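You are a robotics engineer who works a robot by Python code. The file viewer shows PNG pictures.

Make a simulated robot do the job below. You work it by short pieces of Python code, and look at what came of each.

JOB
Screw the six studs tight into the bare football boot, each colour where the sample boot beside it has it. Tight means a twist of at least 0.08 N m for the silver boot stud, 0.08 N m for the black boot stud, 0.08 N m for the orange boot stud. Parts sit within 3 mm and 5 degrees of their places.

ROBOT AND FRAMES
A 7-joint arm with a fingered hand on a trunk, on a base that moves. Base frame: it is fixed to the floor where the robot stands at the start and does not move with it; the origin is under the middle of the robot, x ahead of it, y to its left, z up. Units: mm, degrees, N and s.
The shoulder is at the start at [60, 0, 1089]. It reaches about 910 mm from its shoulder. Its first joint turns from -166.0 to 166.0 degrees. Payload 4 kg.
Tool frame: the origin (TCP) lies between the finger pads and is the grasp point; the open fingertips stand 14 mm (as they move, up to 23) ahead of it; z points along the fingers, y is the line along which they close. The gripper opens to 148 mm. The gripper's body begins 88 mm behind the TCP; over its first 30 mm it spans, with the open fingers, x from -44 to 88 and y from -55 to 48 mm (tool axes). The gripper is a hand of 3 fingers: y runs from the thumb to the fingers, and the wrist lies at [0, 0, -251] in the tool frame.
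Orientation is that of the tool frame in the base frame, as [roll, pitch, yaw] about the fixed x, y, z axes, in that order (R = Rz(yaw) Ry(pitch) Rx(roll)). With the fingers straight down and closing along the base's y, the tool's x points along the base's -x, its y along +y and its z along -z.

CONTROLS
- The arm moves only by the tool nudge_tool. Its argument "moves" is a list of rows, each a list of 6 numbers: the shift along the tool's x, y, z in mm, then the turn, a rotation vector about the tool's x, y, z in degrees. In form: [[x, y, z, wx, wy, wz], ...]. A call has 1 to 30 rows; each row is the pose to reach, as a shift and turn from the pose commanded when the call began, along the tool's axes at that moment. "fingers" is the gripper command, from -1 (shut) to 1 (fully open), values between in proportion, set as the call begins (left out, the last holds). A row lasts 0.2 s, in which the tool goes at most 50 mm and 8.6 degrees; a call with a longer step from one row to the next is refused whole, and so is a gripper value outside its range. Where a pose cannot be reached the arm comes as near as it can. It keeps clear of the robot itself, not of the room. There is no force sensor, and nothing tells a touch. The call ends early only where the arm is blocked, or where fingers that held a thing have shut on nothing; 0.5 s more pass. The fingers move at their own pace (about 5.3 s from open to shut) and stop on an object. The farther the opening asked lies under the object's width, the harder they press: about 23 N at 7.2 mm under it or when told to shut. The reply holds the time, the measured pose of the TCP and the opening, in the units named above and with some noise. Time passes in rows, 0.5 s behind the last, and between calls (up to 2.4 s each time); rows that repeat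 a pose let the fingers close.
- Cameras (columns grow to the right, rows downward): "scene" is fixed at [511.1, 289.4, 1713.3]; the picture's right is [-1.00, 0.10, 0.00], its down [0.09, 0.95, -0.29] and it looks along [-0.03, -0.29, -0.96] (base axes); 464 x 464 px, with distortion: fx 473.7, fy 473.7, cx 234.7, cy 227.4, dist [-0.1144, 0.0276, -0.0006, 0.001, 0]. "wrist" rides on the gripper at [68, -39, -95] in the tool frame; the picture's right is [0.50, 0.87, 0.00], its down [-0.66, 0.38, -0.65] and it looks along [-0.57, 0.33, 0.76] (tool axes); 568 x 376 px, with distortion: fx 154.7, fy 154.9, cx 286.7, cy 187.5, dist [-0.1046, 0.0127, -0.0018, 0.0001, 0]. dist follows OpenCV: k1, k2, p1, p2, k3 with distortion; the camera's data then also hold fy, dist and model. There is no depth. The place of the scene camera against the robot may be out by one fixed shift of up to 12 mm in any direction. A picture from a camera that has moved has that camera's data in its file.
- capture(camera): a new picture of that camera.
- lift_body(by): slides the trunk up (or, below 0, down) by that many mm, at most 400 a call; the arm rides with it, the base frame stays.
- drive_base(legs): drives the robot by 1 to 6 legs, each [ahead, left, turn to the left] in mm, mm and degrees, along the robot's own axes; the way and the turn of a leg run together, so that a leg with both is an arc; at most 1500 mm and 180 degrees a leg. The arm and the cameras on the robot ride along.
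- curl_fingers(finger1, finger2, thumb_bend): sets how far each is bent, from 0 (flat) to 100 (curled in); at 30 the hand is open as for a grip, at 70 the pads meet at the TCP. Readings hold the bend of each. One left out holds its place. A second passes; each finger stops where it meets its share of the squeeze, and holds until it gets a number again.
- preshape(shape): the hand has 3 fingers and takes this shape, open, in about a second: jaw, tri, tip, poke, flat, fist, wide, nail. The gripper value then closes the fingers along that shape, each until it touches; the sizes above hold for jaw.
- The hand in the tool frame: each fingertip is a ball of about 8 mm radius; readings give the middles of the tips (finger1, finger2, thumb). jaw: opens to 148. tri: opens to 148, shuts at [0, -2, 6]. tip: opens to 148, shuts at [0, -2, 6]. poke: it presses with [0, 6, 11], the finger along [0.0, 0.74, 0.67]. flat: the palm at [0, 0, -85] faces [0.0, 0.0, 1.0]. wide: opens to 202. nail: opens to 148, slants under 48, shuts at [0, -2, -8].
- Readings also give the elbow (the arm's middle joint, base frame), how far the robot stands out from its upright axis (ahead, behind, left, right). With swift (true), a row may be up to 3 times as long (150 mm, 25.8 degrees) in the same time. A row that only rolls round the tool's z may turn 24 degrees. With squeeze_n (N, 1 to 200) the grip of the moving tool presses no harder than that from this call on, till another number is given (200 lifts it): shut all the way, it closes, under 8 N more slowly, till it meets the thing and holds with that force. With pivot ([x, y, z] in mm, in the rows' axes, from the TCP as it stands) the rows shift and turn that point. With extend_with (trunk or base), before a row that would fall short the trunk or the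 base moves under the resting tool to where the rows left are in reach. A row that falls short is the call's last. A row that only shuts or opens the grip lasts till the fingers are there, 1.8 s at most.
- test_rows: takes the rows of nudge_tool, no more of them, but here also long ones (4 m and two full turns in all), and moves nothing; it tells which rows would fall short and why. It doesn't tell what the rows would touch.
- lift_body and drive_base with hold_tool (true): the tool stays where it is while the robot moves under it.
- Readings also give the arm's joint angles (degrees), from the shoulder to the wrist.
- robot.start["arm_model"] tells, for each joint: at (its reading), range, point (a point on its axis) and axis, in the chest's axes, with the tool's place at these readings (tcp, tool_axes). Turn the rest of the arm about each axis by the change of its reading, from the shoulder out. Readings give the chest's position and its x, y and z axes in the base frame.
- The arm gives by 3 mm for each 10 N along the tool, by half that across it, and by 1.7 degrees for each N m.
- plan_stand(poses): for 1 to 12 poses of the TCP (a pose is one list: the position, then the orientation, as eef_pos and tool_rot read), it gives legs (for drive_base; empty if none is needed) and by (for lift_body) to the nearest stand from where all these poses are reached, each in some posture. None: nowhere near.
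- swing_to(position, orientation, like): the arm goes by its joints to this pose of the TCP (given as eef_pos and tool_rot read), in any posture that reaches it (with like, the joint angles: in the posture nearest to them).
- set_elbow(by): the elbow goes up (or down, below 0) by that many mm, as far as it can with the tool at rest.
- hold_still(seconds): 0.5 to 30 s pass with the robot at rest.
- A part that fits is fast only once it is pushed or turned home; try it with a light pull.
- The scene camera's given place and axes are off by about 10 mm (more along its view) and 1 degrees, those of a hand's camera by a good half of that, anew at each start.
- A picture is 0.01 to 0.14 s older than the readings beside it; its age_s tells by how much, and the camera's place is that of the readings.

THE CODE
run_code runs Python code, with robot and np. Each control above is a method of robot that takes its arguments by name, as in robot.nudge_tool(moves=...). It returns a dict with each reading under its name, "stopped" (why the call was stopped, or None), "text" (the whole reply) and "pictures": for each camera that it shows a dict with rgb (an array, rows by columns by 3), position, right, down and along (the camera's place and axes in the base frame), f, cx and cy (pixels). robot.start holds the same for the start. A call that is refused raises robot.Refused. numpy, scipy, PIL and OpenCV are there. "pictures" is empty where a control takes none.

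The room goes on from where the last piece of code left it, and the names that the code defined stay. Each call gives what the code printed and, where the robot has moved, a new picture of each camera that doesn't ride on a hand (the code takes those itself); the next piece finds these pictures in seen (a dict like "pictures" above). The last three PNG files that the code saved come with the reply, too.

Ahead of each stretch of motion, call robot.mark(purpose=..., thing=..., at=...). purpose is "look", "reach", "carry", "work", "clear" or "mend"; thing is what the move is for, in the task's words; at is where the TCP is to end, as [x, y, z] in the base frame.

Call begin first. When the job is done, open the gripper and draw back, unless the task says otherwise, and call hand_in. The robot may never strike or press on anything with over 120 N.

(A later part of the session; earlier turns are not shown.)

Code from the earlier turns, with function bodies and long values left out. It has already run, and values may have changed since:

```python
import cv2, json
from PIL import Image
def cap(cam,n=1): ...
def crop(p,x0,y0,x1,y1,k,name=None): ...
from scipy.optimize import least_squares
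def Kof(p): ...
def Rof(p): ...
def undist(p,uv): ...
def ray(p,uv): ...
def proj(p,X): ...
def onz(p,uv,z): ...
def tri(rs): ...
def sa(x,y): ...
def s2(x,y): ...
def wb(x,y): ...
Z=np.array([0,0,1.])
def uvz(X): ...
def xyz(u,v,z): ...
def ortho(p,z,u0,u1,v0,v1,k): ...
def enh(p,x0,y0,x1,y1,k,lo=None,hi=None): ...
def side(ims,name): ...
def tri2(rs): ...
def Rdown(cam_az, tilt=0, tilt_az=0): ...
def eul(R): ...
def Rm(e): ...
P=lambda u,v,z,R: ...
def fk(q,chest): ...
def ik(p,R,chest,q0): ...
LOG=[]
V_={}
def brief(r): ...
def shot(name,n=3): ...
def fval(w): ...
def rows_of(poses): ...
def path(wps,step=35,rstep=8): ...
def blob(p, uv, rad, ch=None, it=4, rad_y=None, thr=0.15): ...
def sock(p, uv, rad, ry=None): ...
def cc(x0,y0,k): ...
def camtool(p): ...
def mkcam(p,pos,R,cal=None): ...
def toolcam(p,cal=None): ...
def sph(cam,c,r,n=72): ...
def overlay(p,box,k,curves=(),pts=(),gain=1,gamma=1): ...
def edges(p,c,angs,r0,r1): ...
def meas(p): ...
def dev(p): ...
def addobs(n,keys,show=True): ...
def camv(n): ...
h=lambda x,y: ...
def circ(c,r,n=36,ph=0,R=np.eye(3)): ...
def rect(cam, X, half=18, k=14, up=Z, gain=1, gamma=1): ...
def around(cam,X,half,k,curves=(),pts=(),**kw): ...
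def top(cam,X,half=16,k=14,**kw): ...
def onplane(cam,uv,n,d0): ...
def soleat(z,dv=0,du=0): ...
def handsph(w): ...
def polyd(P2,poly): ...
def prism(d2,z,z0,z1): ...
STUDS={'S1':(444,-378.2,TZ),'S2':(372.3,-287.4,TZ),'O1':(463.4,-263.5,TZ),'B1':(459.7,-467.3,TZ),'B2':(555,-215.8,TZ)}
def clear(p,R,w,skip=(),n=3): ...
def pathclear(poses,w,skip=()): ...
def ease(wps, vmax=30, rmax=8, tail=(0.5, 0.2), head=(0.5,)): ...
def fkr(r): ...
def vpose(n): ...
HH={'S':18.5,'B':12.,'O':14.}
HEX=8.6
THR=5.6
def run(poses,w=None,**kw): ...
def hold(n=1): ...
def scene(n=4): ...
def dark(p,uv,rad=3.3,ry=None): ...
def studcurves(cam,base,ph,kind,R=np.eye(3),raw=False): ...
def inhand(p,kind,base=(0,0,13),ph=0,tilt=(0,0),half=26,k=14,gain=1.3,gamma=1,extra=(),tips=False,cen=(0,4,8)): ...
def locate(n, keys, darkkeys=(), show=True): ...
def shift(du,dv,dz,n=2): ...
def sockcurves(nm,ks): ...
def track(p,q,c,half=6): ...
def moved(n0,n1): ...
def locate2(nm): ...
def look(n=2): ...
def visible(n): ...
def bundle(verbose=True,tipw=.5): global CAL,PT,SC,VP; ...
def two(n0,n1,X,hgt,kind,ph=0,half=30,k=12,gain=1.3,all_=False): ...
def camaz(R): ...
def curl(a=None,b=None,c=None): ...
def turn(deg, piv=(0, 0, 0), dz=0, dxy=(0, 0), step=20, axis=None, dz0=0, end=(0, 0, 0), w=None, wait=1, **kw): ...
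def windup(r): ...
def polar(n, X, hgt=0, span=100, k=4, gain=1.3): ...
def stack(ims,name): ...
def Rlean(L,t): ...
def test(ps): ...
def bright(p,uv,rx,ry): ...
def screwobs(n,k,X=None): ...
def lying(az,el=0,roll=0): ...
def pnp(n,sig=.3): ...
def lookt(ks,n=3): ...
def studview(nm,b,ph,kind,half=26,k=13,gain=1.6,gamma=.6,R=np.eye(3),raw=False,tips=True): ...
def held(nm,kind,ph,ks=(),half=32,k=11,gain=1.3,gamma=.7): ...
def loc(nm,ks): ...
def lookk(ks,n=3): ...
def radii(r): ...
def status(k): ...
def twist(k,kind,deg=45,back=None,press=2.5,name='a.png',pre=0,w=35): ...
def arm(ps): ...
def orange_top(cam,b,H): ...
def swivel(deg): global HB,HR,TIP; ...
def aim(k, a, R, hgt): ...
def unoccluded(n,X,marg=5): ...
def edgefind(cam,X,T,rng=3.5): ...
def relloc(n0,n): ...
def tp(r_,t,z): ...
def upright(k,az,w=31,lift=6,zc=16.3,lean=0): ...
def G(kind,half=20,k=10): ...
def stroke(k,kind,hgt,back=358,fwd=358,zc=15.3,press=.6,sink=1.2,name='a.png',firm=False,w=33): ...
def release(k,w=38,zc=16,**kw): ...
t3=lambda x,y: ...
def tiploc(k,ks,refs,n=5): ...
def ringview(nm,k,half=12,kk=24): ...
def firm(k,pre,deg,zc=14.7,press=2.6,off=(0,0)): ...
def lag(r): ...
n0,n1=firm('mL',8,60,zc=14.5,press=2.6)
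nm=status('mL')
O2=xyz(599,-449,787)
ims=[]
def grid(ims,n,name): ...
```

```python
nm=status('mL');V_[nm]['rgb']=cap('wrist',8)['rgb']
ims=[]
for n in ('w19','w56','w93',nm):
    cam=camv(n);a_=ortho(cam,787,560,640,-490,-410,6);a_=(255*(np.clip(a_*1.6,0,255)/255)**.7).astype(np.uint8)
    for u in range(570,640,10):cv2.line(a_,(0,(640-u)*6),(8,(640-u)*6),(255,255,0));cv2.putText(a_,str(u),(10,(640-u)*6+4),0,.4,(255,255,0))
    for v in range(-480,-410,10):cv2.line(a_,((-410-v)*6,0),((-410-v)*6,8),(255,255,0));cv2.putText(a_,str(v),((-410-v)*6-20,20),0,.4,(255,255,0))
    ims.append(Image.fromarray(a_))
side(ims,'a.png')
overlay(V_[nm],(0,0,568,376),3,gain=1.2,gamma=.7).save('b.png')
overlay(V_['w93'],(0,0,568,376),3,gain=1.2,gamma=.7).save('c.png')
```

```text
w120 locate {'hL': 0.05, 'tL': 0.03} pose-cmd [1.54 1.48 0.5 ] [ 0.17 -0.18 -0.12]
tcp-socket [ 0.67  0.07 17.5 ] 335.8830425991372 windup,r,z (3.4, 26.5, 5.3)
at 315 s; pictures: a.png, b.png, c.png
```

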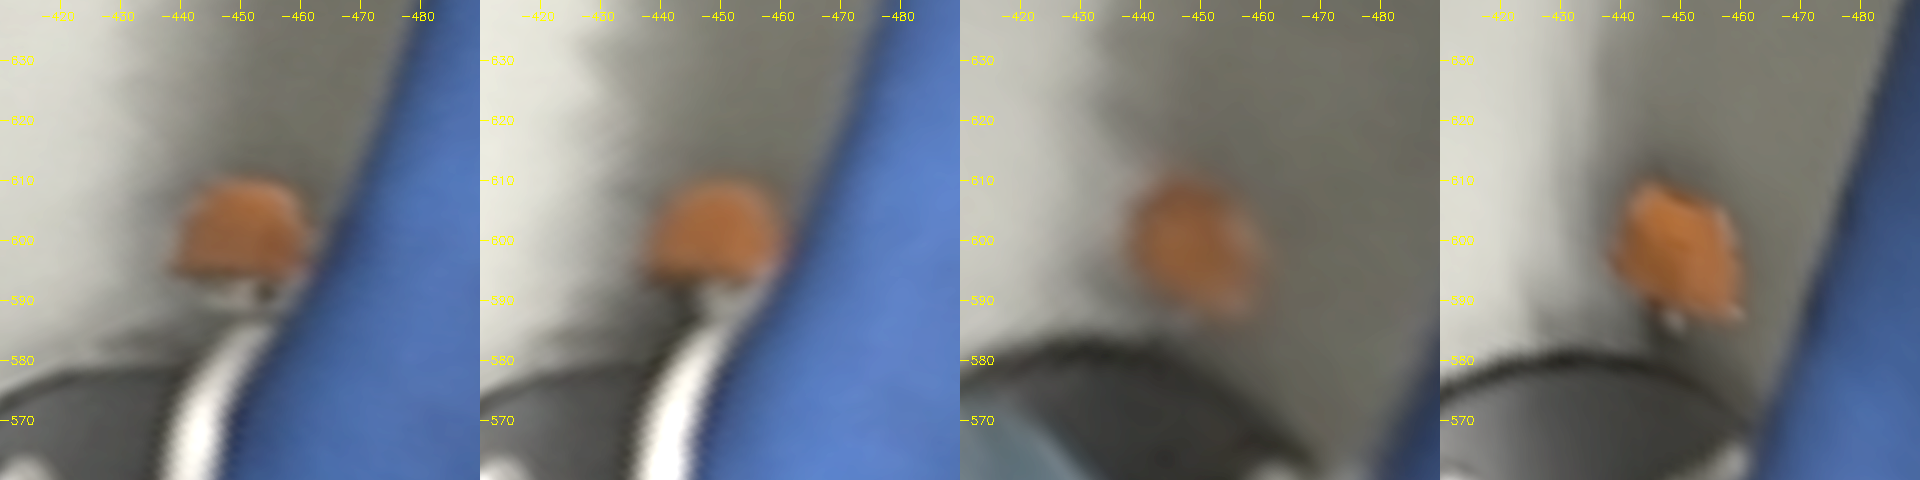

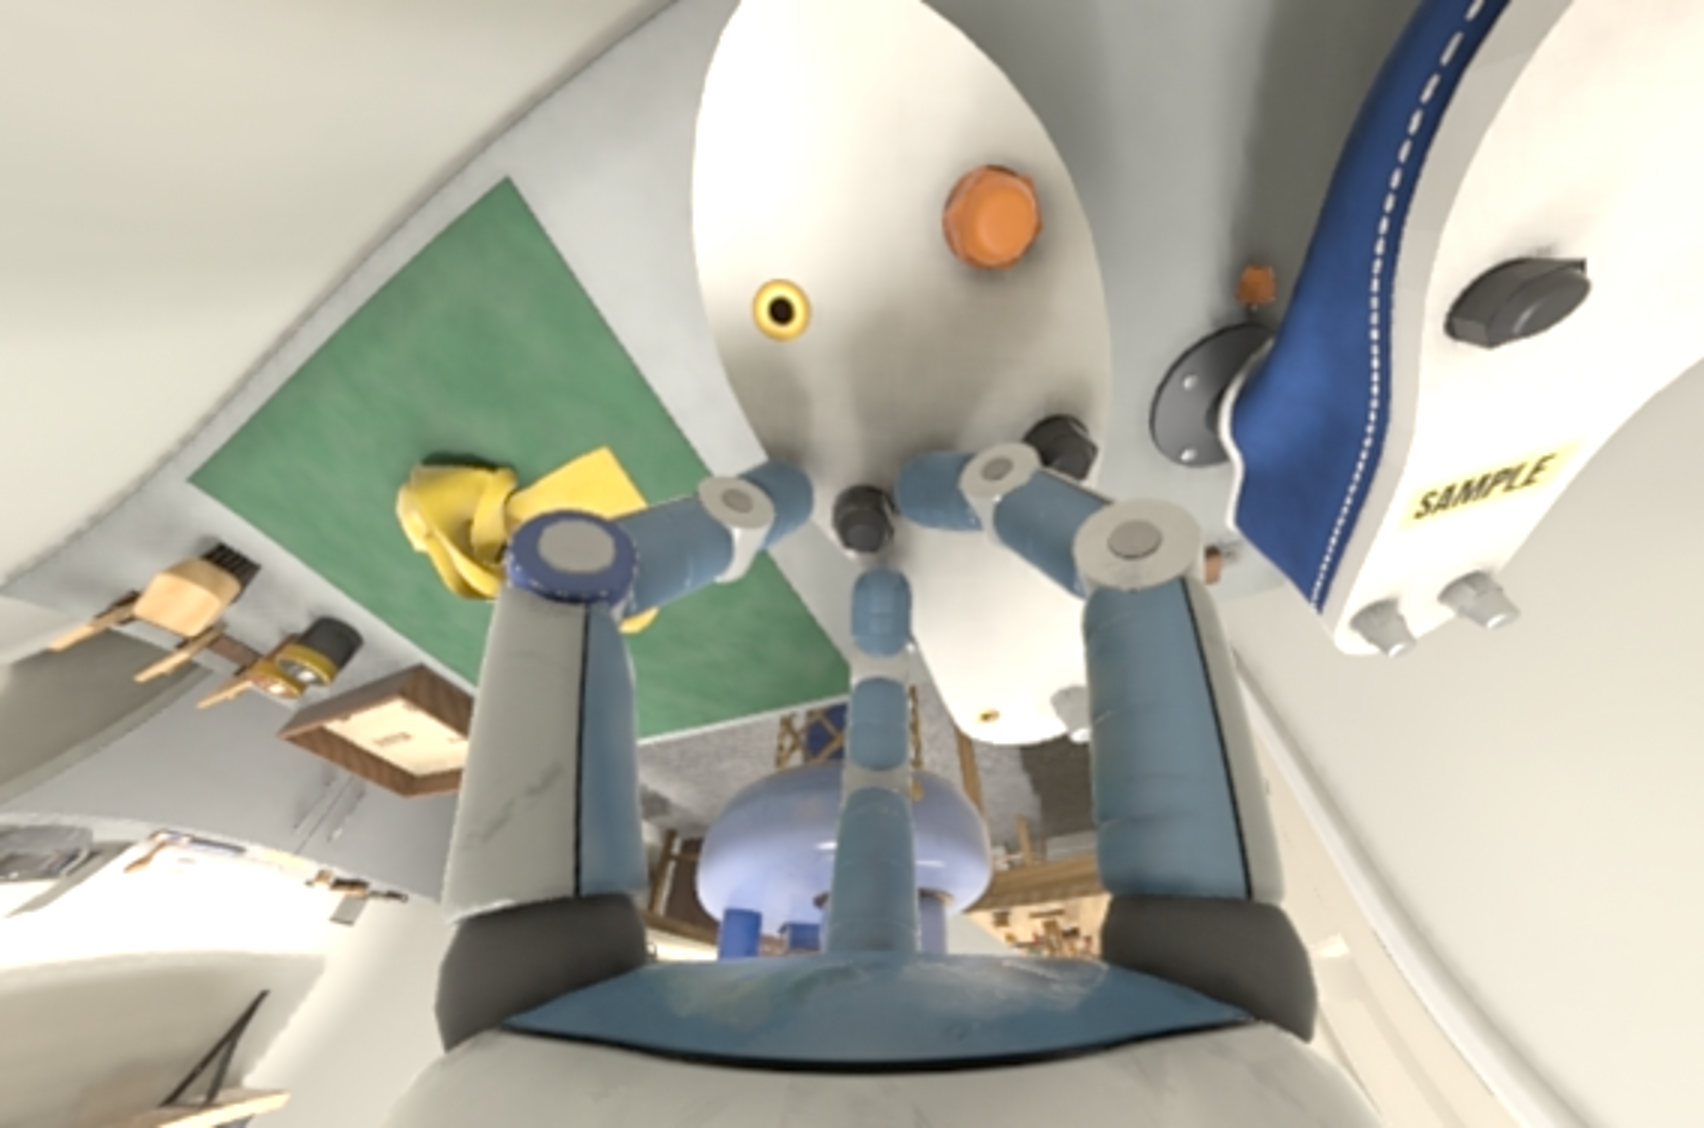

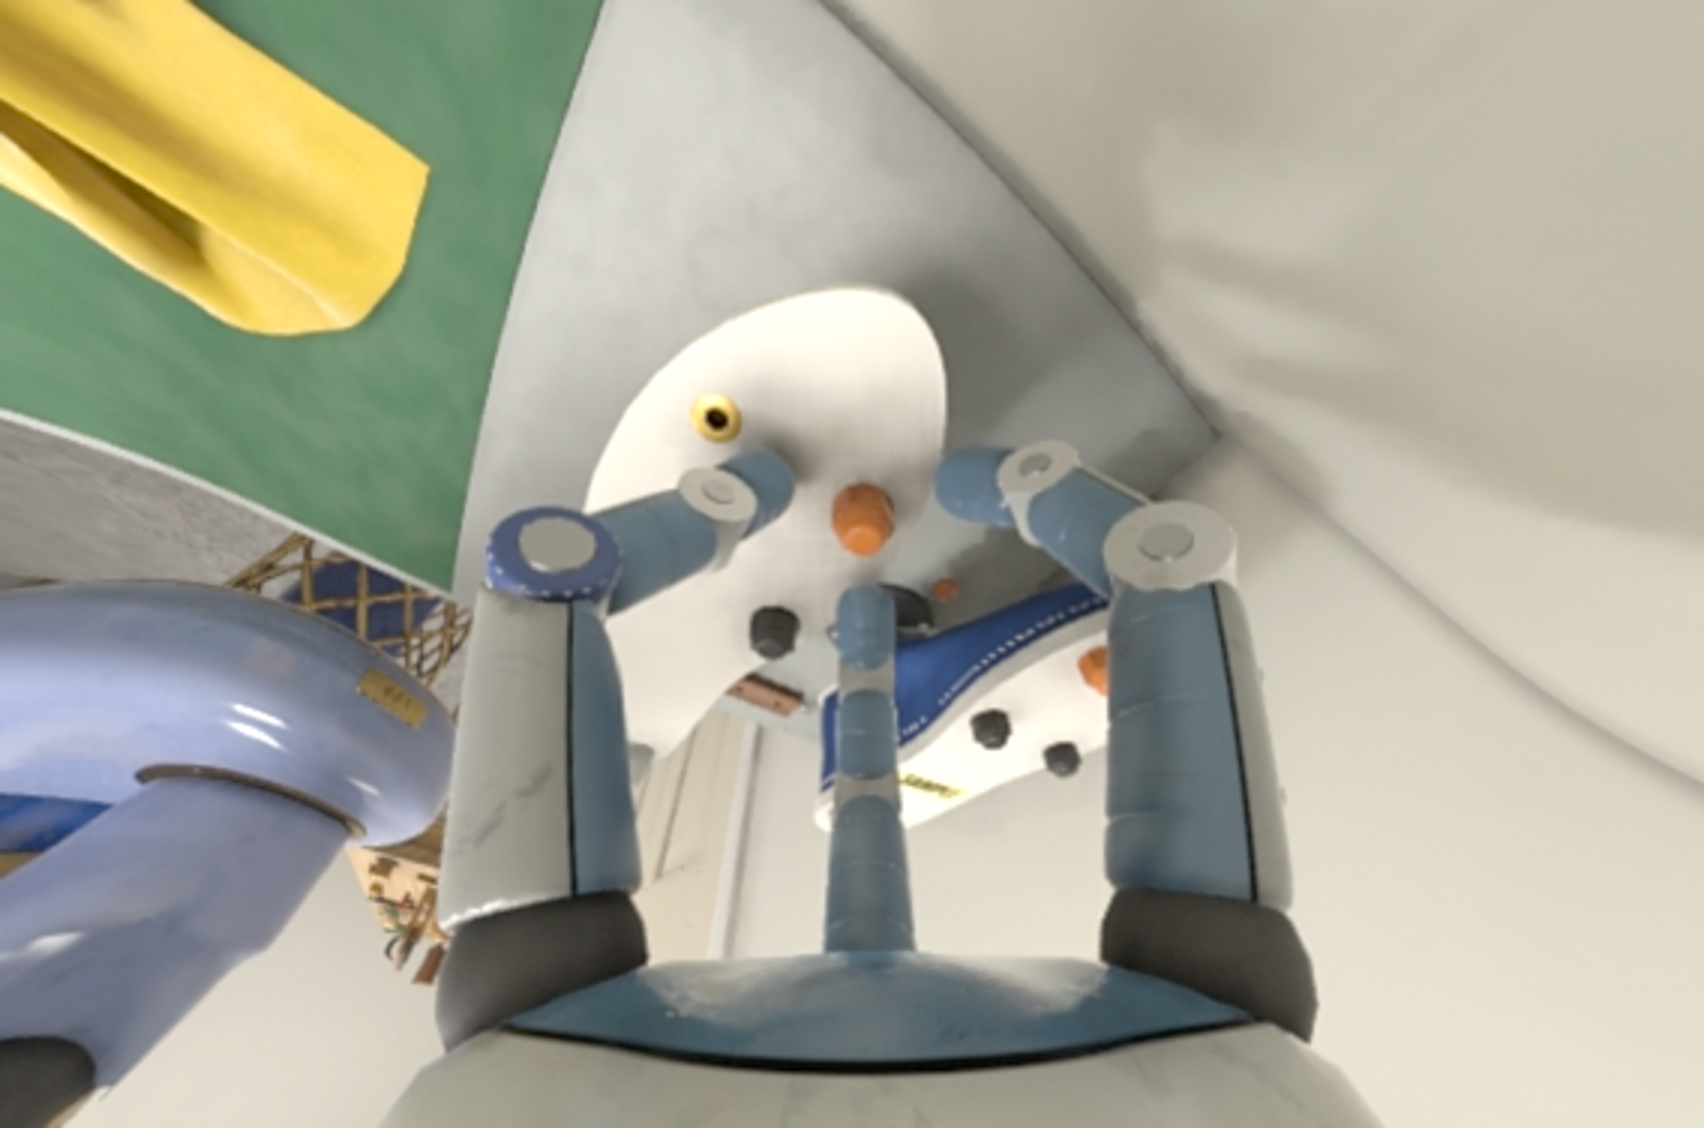

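```python
tc=toolcam(V_['w93'])
for q in ((865,953),(700,968),(1030,968),(510,1025),(1255,1015)):
    o,d=ray(tc,t3(*q));X=o+d*(-85-o[2])/d[2];print(q,X.round(1),np.hypot(*X[:2]).round(1),d.round(2))
for q in ((865,1070),(865,1120)):
    o,d=ray(tc,t3(*q));print(q,o.round(1),d.round(3))
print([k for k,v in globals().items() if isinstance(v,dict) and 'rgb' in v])
print(robot.start['text'][:3000])
overlay(V_['w0'],(0,0,568,376),3,gain=1.1,gamma=.8).save('a.png')
crop(robot.start['pictures']['scene'],0,0,464,464,3,'b.png')
s=scene();crop(s,30,260,230,400,7,'c.png')
```

```text
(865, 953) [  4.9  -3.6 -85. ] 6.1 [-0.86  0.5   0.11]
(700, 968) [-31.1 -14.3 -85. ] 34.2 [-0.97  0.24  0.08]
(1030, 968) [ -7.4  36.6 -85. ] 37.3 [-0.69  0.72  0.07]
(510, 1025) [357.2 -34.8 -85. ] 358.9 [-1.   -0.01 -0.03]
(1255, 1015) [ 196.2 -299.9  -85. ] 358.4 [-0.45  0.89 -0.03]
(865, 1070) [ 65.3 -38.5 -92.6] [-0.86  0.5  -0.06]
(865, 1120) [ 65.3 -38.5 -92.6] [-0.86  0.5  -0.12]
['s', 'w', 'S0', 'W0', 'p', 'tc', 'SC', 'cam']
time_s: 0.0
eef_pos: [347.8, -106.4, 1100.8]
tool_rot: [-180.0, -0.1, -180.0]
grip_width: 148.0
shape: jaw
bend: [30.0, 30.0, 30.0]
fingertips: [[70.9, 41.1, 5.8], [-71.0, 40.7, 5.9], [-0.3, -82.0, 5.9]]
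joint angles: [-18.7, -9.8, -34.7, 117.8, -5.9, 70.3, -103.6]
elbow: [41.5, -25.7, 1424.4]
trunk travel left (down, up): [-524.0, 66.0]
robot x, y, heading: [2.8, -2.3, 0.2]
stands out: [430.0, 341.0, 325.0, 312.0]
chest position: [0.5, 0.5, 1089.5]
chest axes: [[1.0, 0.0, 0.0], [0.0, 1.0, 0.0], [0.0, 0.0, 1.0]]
at 315 s; pictures: a.png, b.png, c.png
```

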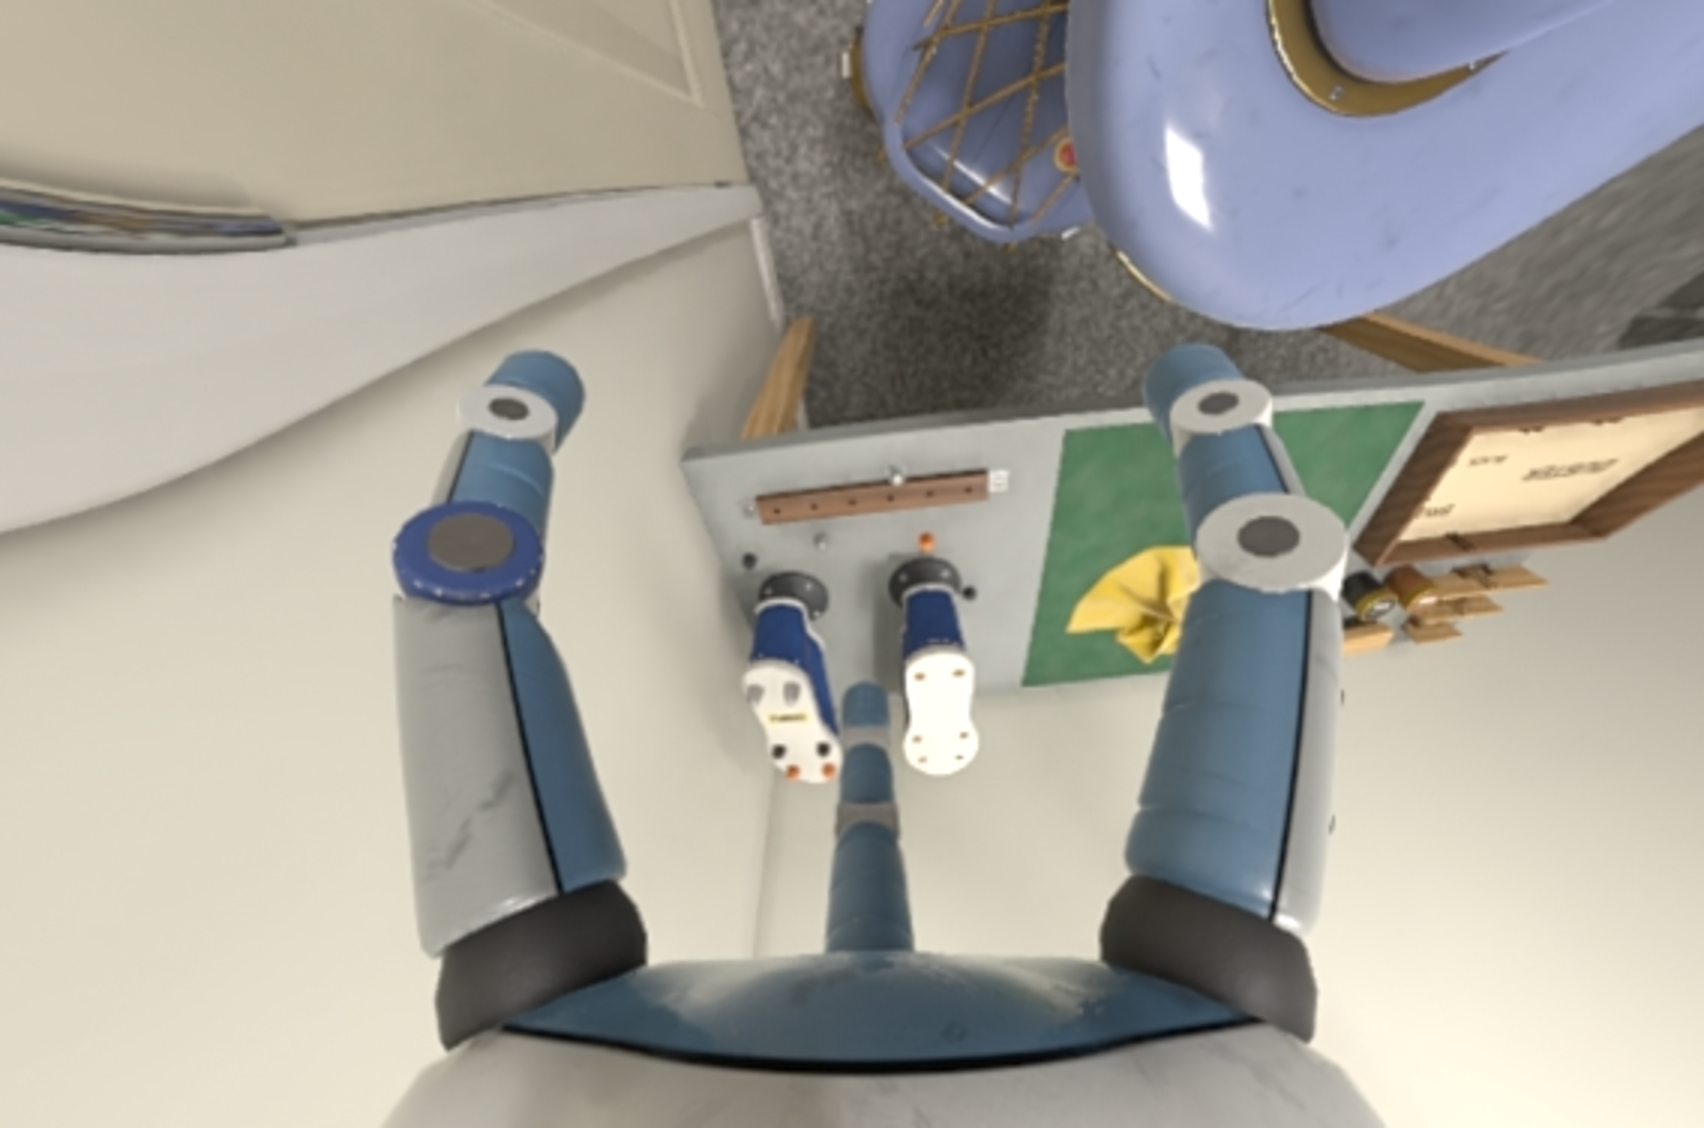

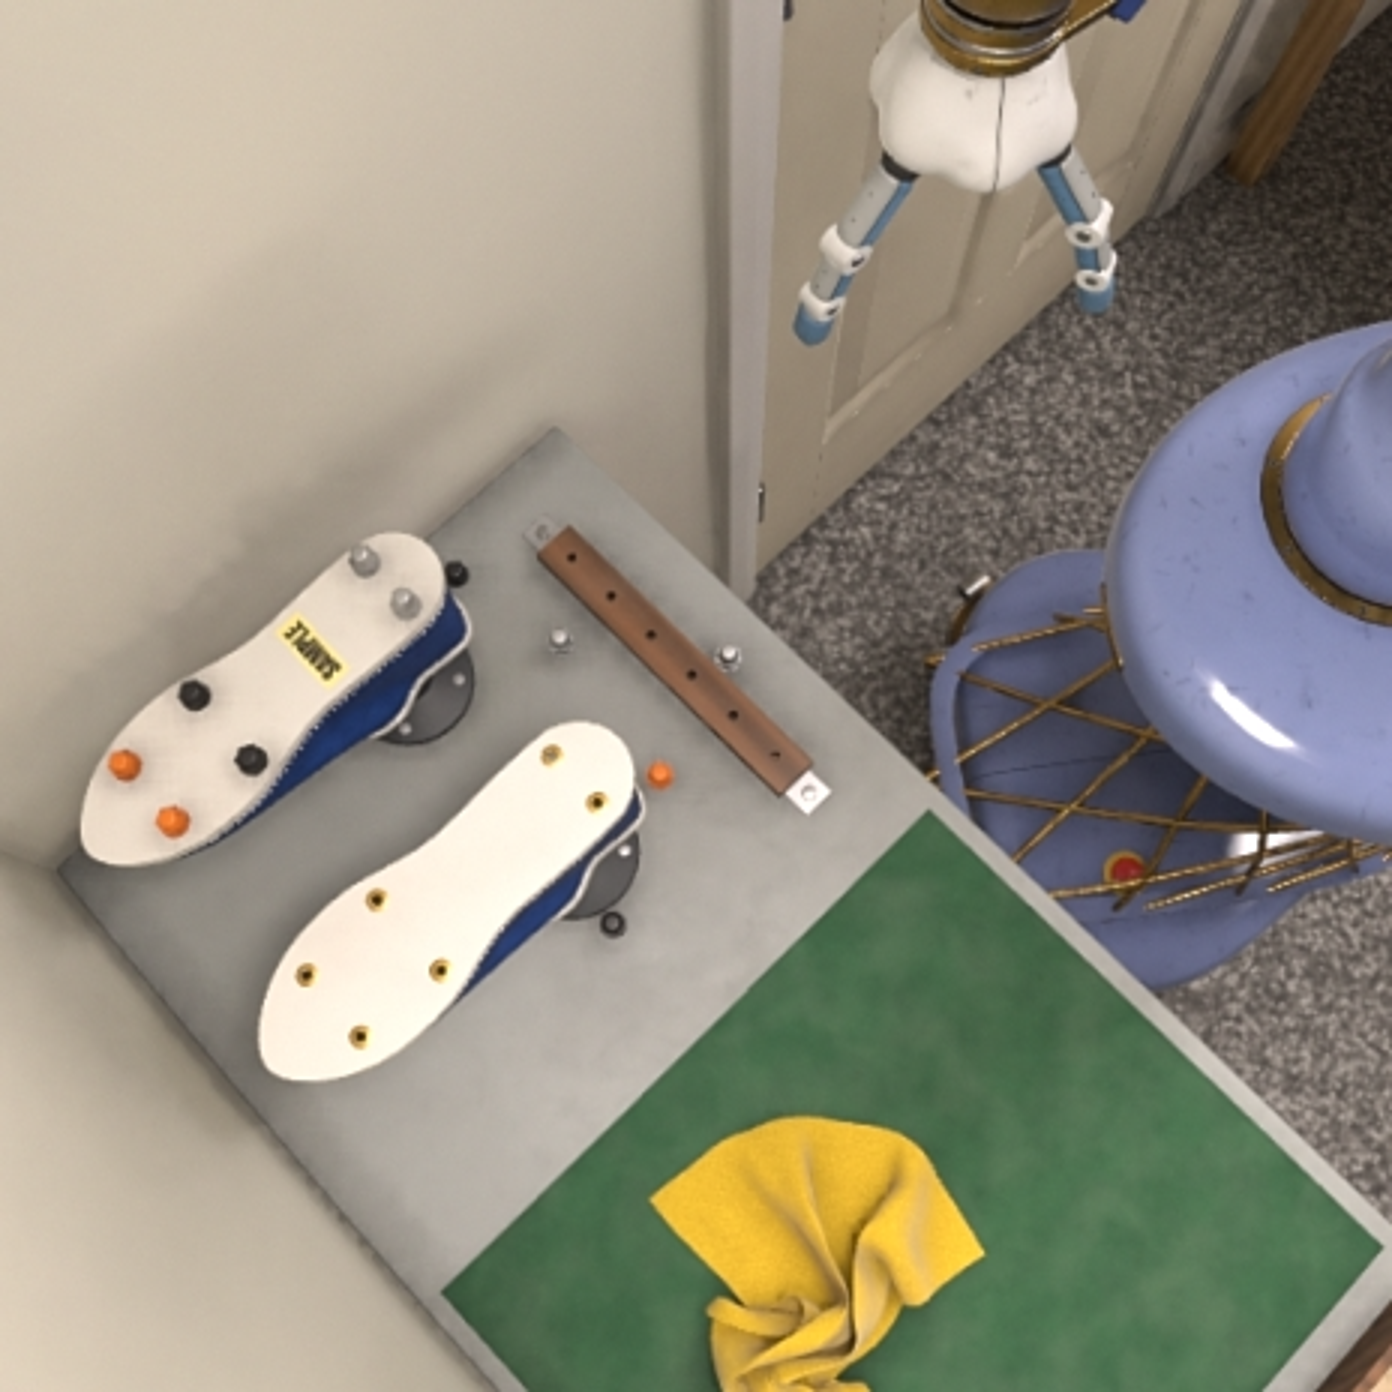

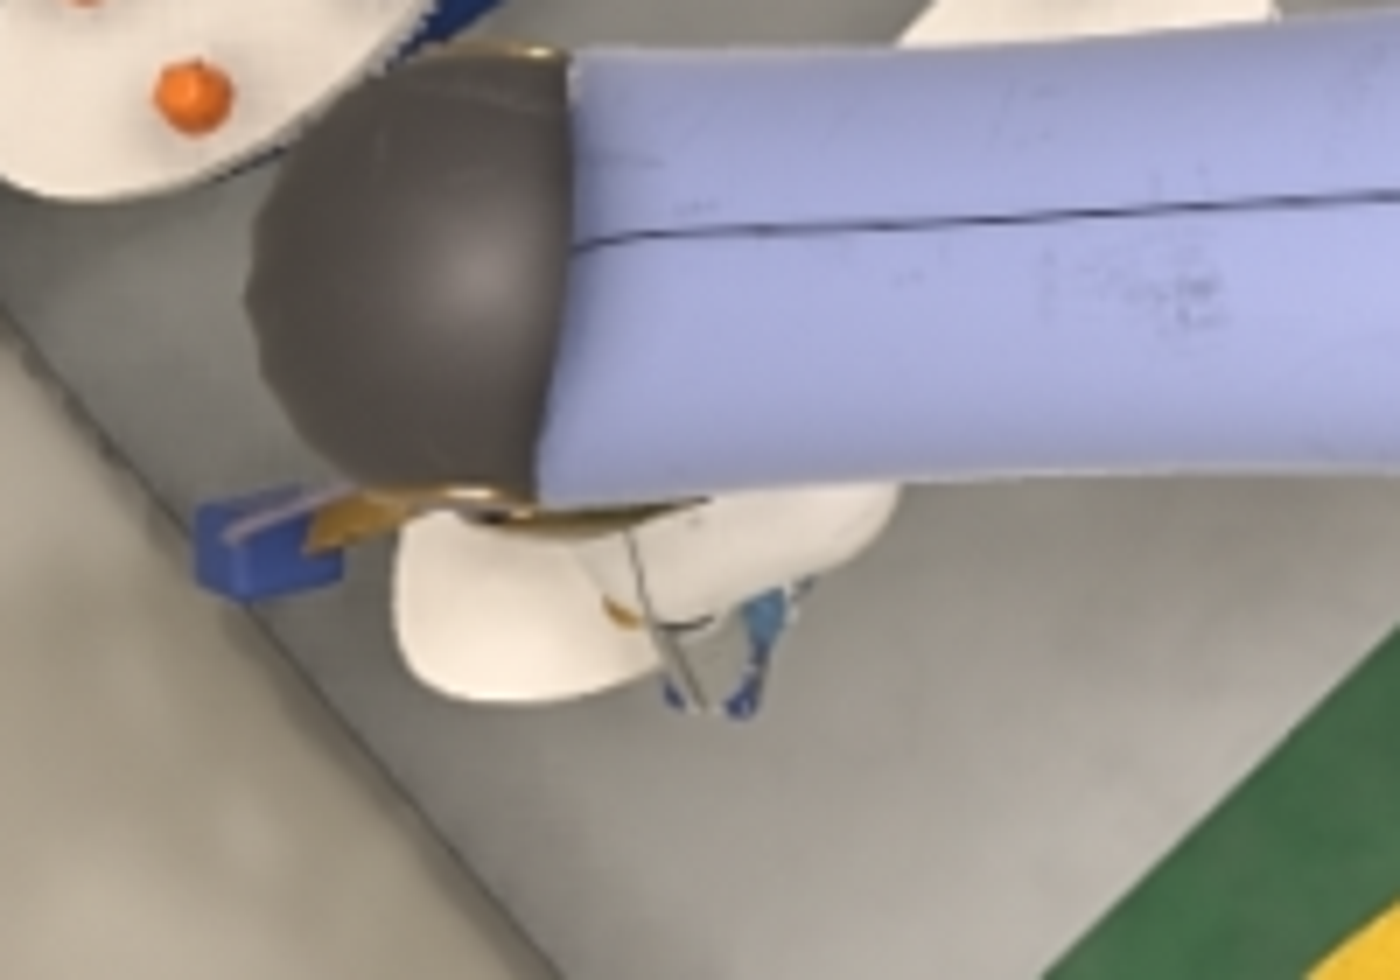

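```python
def lyview(n,b,az,el,ph,kind,half=20,k=11,gain=1.2,gamma=.8,both=True):
    cam=camv(n);Rl=lying(az,el);cs=studcurves(cam,b,ph,kind,Rl,raw=True)
    o=[around(cam,b+6*Rl[:,2],half,k,cs,gain=gain,gamma=gamma)]
    if both:o+=[around(cam,b+6*Rl[:,2],half,k,gain=gain,gamma=gamma)]
    return o
S1=xyz(489,-248,787.7);ims=[]
for n in ('w8','w9','w53','w54','w73','w18'): ims+=lyview(n,S1,98,-5,30,'S')
grid(ims,4,'a.png')
```

```text
at 315 s; pictures: a.png
```

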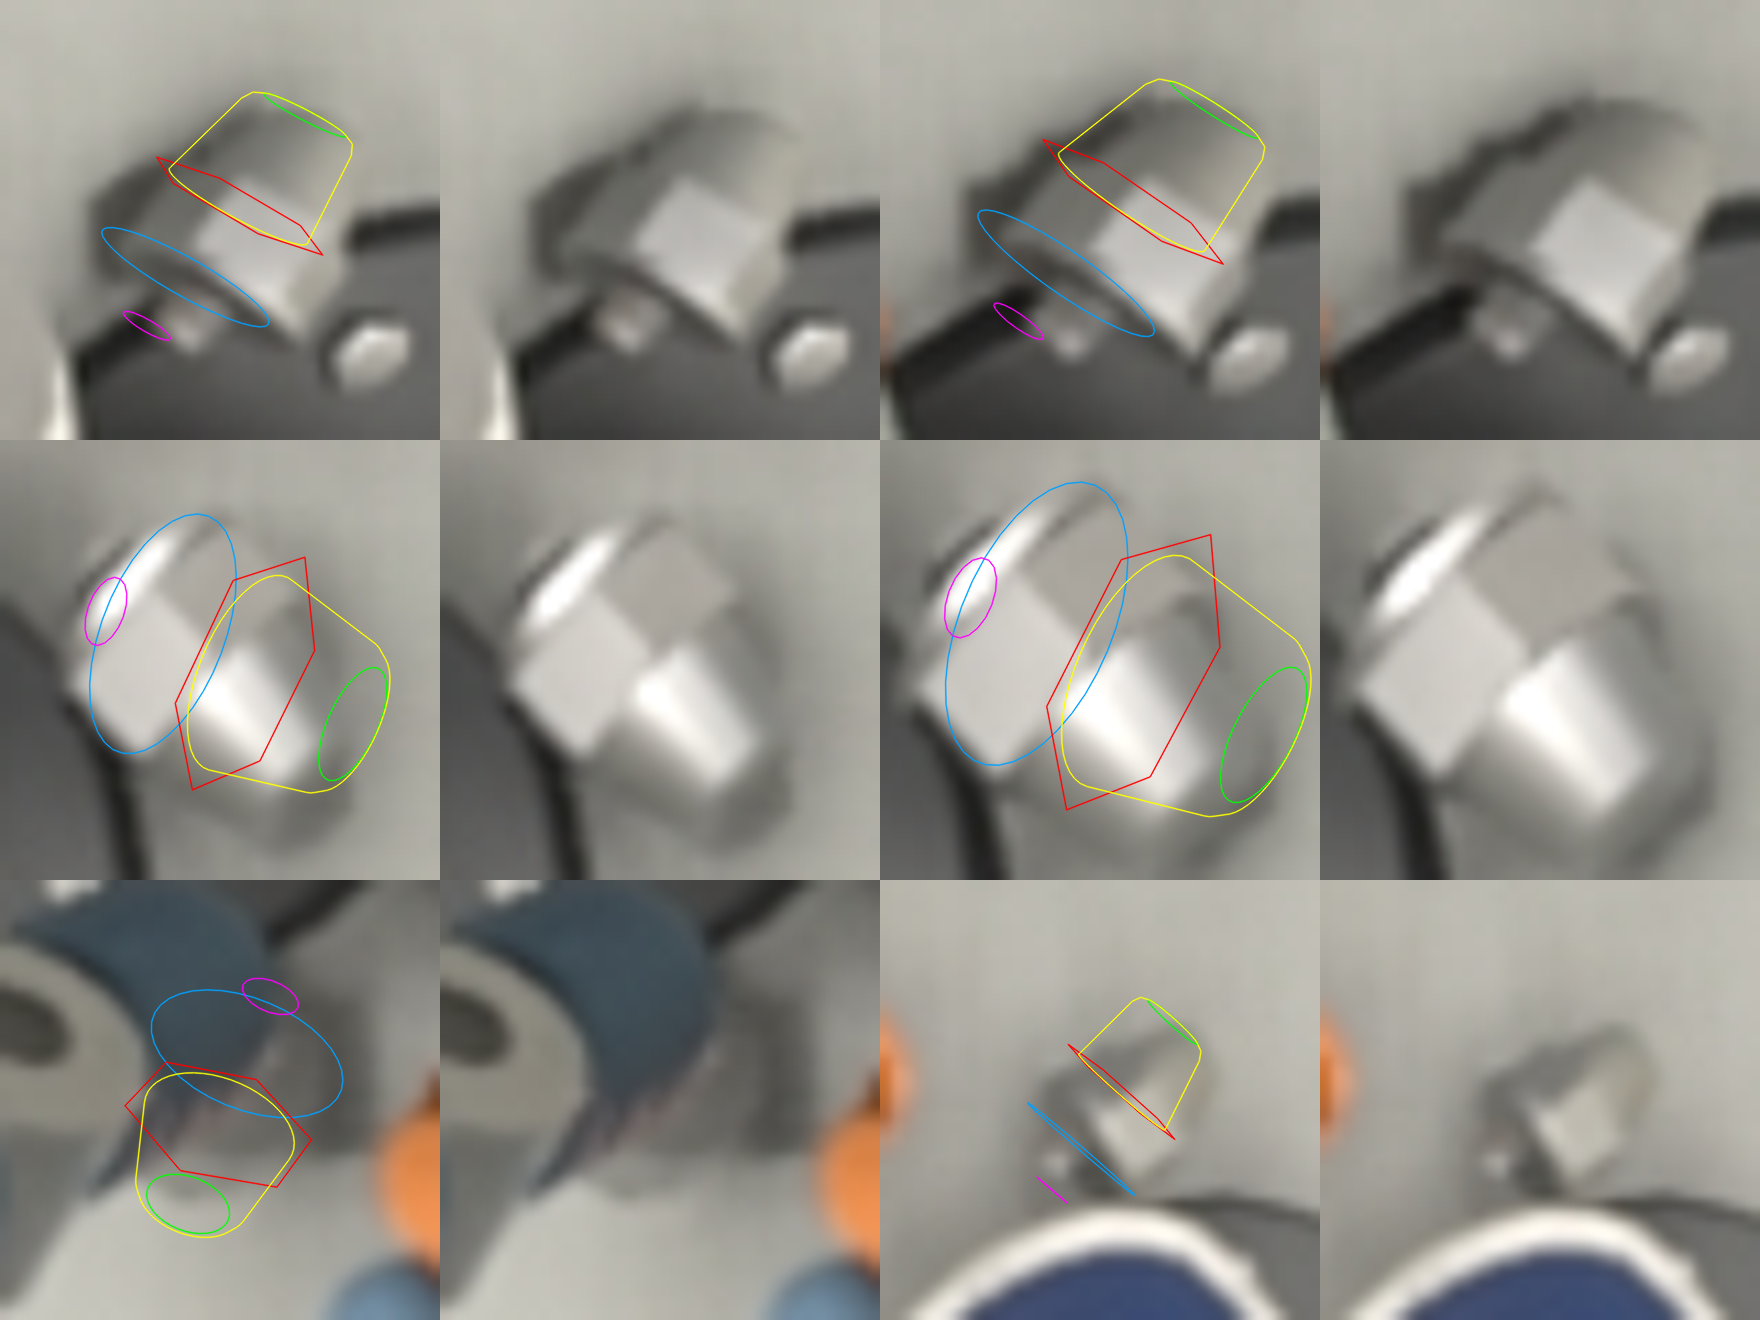

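```python
def pix(n,X,x,y,half=20,k=11):
    c=proj(camv(n),X)[0].round();return c-half+(np.array([x,y])+.5)/k-.5
Xc=S1+6*lying(98,-5)[:,2]
for nmx,(q1,q2) in {'A':((270,178),(202,210)),'B':((355,240),(115,335)),'A0':((215,245),(142,143))}.items():
    X,e=tri([ray(camv('w9'),pix('w9',Xc,*q1)),ray(camv('w54'),pix('w54',Xc,*q2))]);print(nmx,uvz(X),e)
S1=xyz(489.6,-246.5,790);ims=[]
for n in ('w8','w9','w53','w54','w90','w18'): ims+=lyview(n,S1,86,-21,30,'S')
grid(ims,4,'b.png')
```

```text
A [ 487.62 -239.25  788.83] [2.9, 2.9]
B [ 496.4  -238.05  792.43] [1.9, 1.9]
A0 [ 486.73 -245.49  790.64] [2.2, 2.2]
at 315 s; pictures: b.png
```

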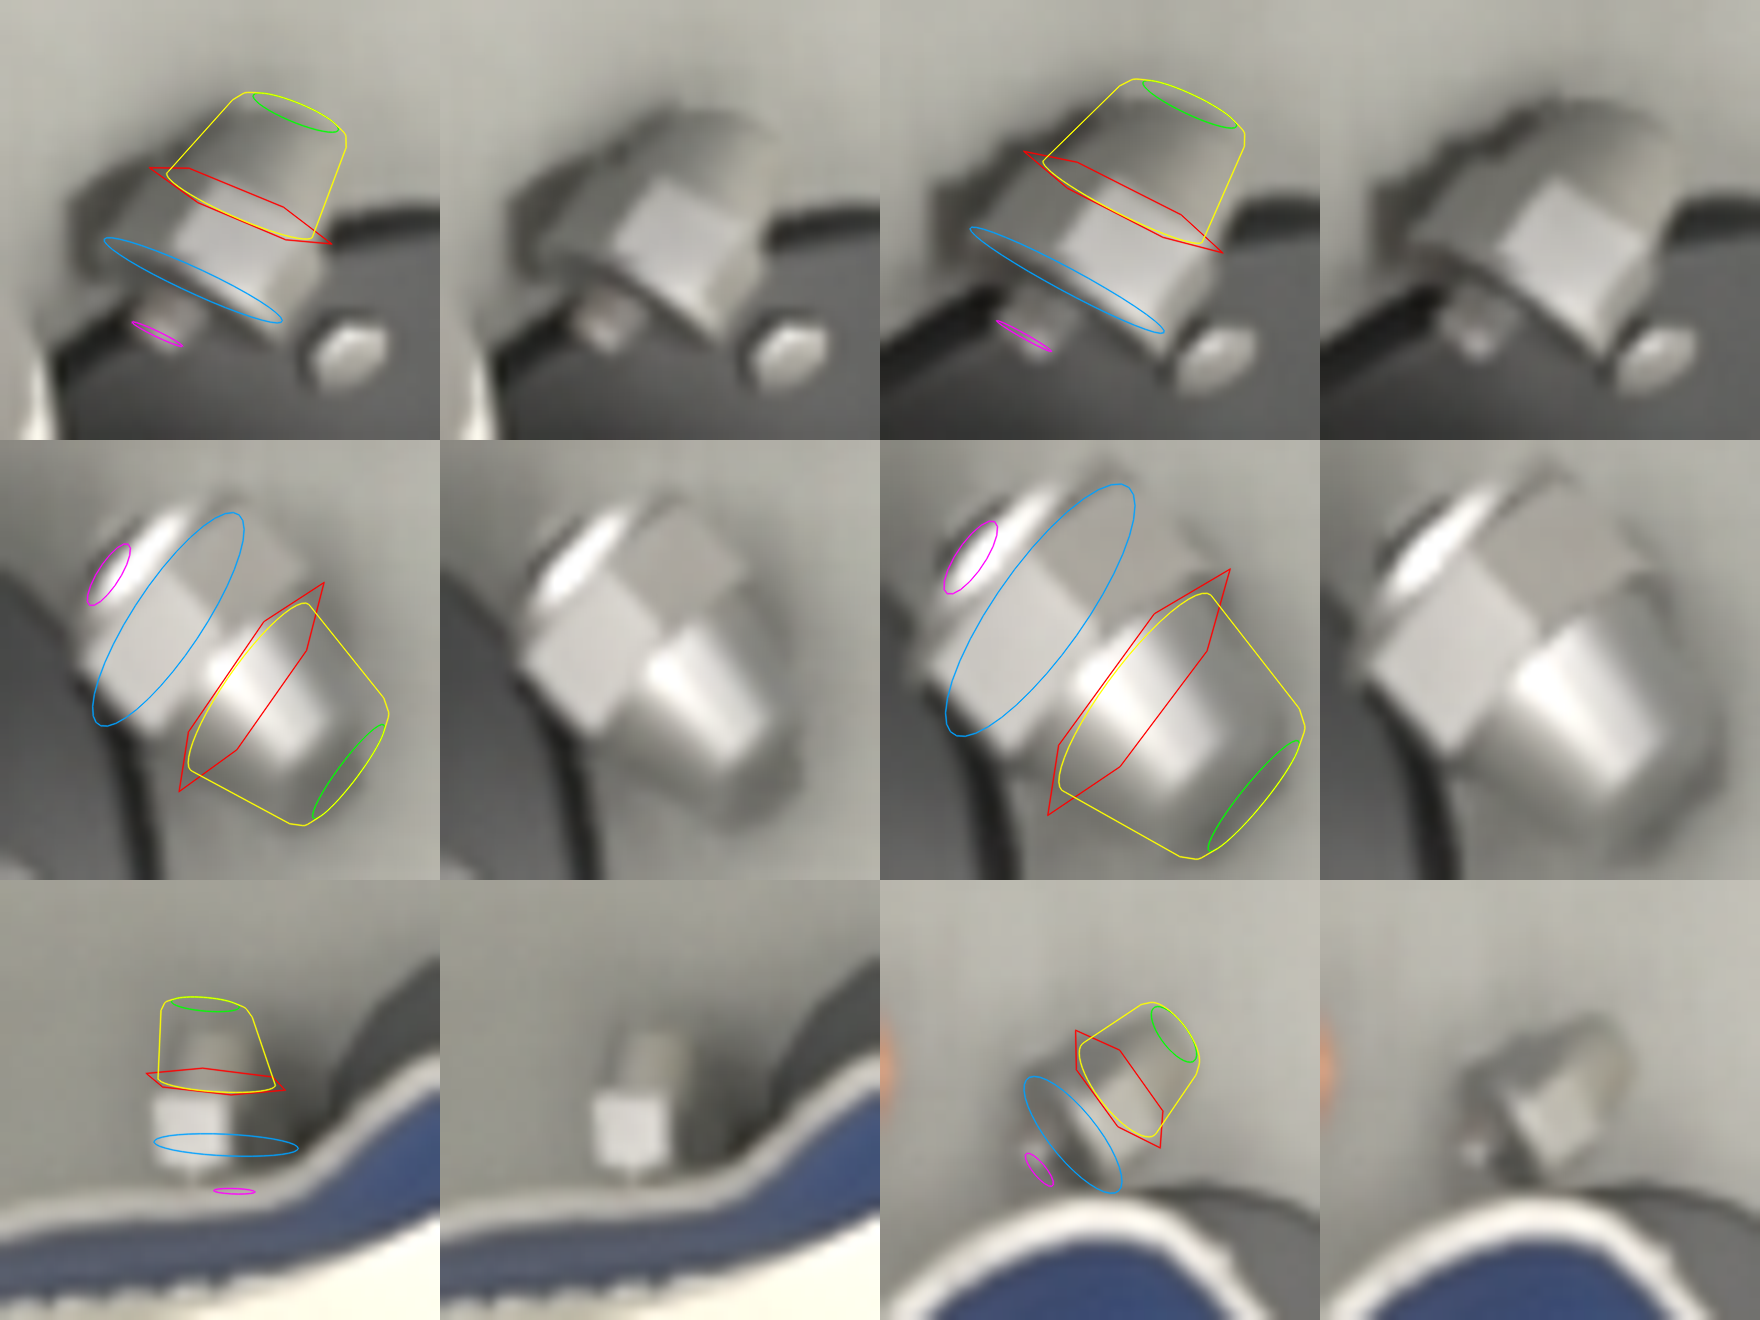

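```python
S1=xyz(490,-249,787.5);ims=[]
for n in ('w8','w9','w53','w54','w90','w18'): ims+=lyview(n,S1,77,-5,30,'S')
grid(ims,4,'c.png')
```

```text
at 315 s; pictures: c.png
```

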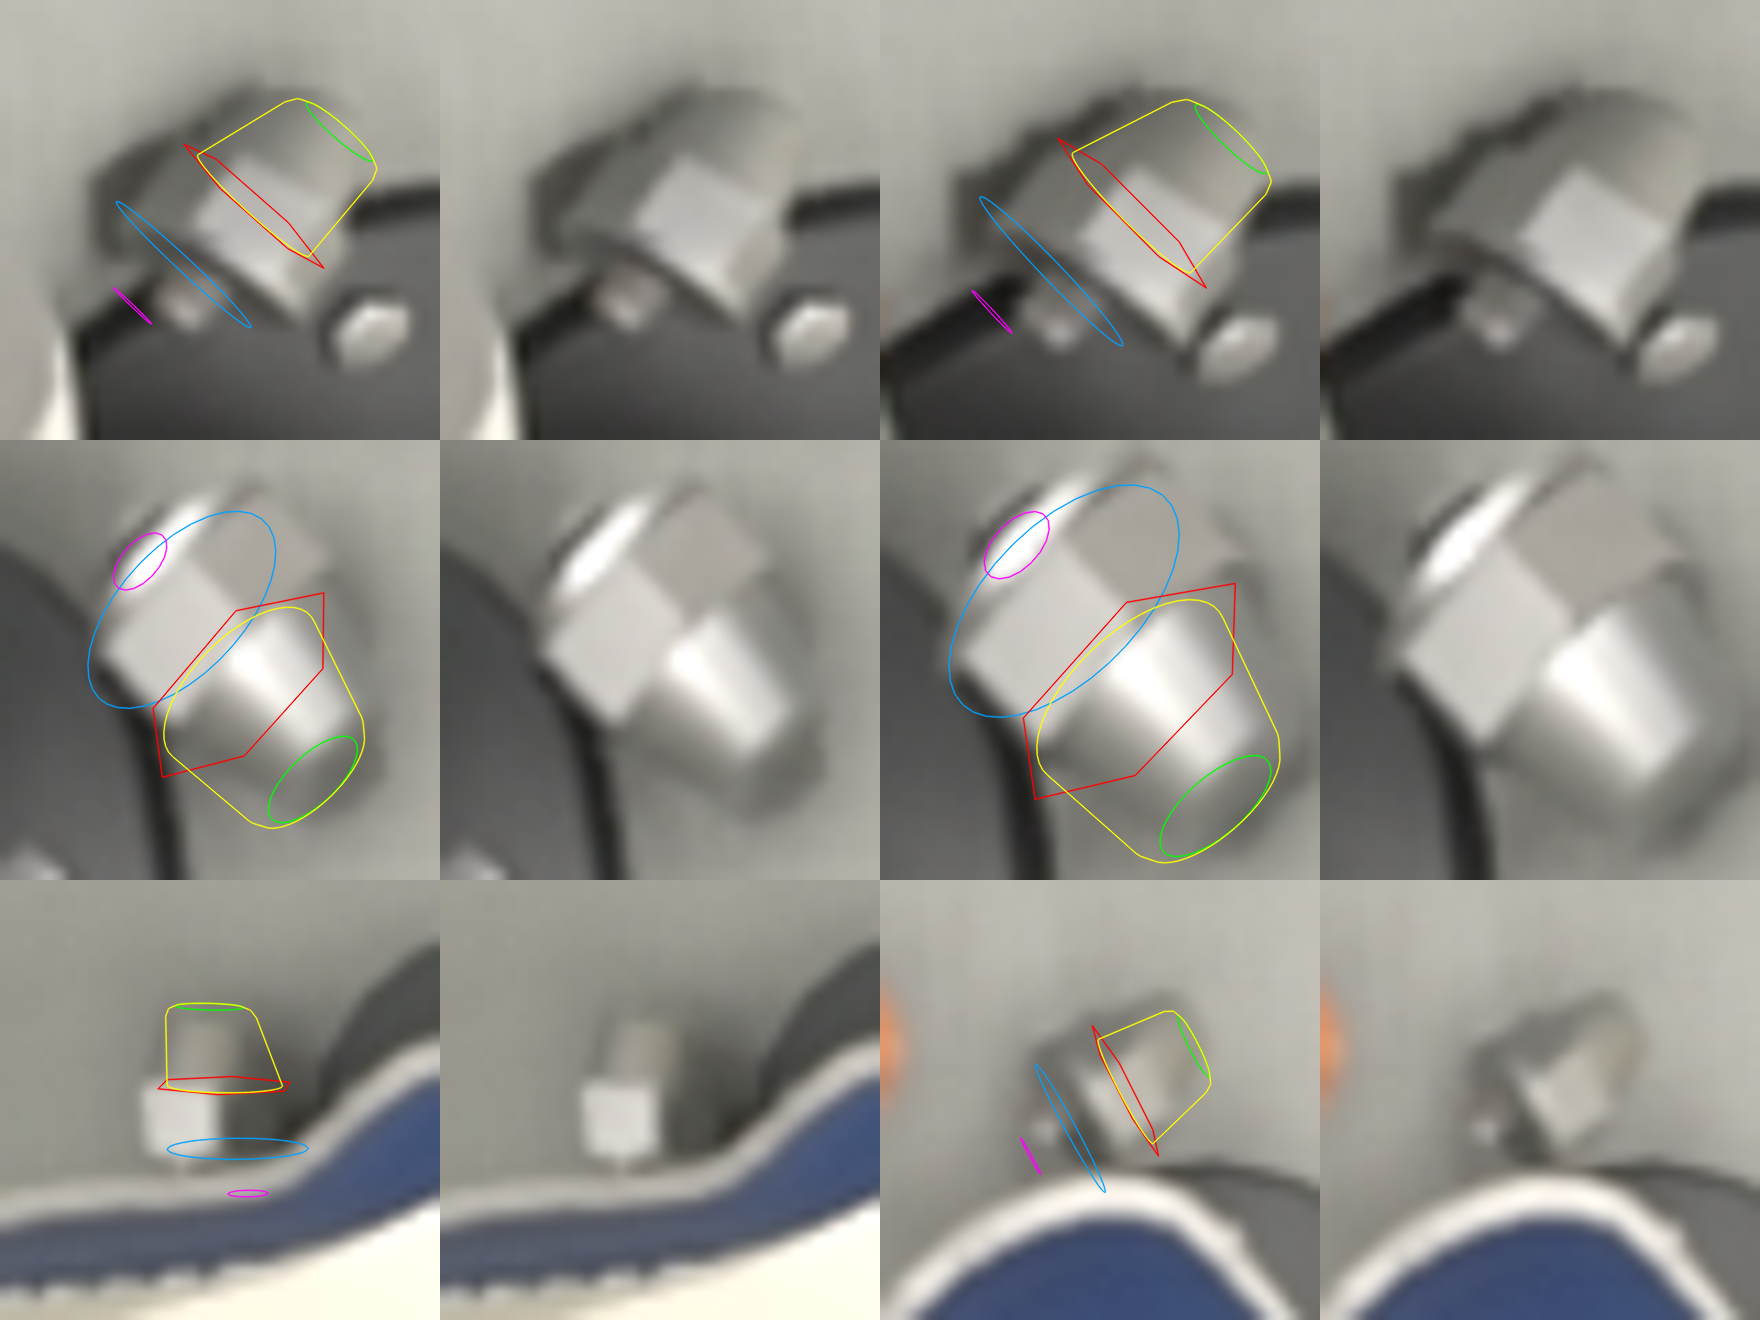

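```python
Xc=S1+6*lying(77,-5)[:,2]
F={'w8':dict(A=(243,158),B=(328,205),A0=(195,220),T=(175,312),H=(315,112)),
'w9':dict(A=(258,168),B=(348,228),A0=(203,235),T=(162,328),H=(335,115)),
'w54':dict(A=(250,175),B=(163,300),A0=(188,105),B0=(88,212),C=(355,122)),
'w53':dict(A=(238,175),B=(172,280),A0=(190,120),B0=(108,205),C=(325,115)),
'w90':dict(A=(143,208),B=(218,205),A0=(145,278),B0=(218,280)),
'w18':dict(A0=(195,200),B0=(240,270),T=(162,250),H=(305,140))}
FP={n:{k:pix(n,Xc,*q) for k,q in d.items()} for n,d in F.items()}
def lypts(x,kind='S'):
    b=xyz(*x[:3]);Rl=lying(x[3],x[4]);ax=Rl[:,2]
    cr=lambda t,z:b+8.75*(np.cos(np.radians(t+x[5]))*Rl[:,0]+np.sin(np.radians(t+x[5]))*Rl[:,1])+z*ax
    return dict(C=cr(0,HEX),A=cr(60,HEX),B=cr(120,HEX),D=cr(180,HEX),C0=cr(0,1.2),A0=cr(60,1.2),B0=cr(120,1.2),D0=cr(180,1.2),T=b-THR*ax,H=b+HH[kind]*ax)
def f_(x):
    P_=lypts(x);o=[]
    for j,(n,d) in enumerate(FP.items()):
        o+=list((proj(camv(n),[P_[k] for k in d])-list(d.values())+x[6+2*j:8+2*j]).ravel()/.7)
    return np.r_[o,x[6:]/1.0]
s_=least_squares(f_,np.r_[490,-249,788,85,-5,0,np.zeros(12)],loss='soft_l1');print(s_.x.round(1),np.abs(s_.fun).mean())
x=s_.x;S1=xyz(*x[:3]);ims=[]
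for n in FP: ims+=lyview(n,S1,x[3],x[4],x[5]-30,'S')
grid(ims,4,'a.png')
```

```text
[ 491.2 -248.6  787.7   83.3  -15.8   -9.1   -0.4   -2.2    0.4   -2.    -1.5    0.2   -1.    -0.3   -0.6    1.4    0.    -1. ] 1.492394934185553
at 315 s; pictures: a.png
```

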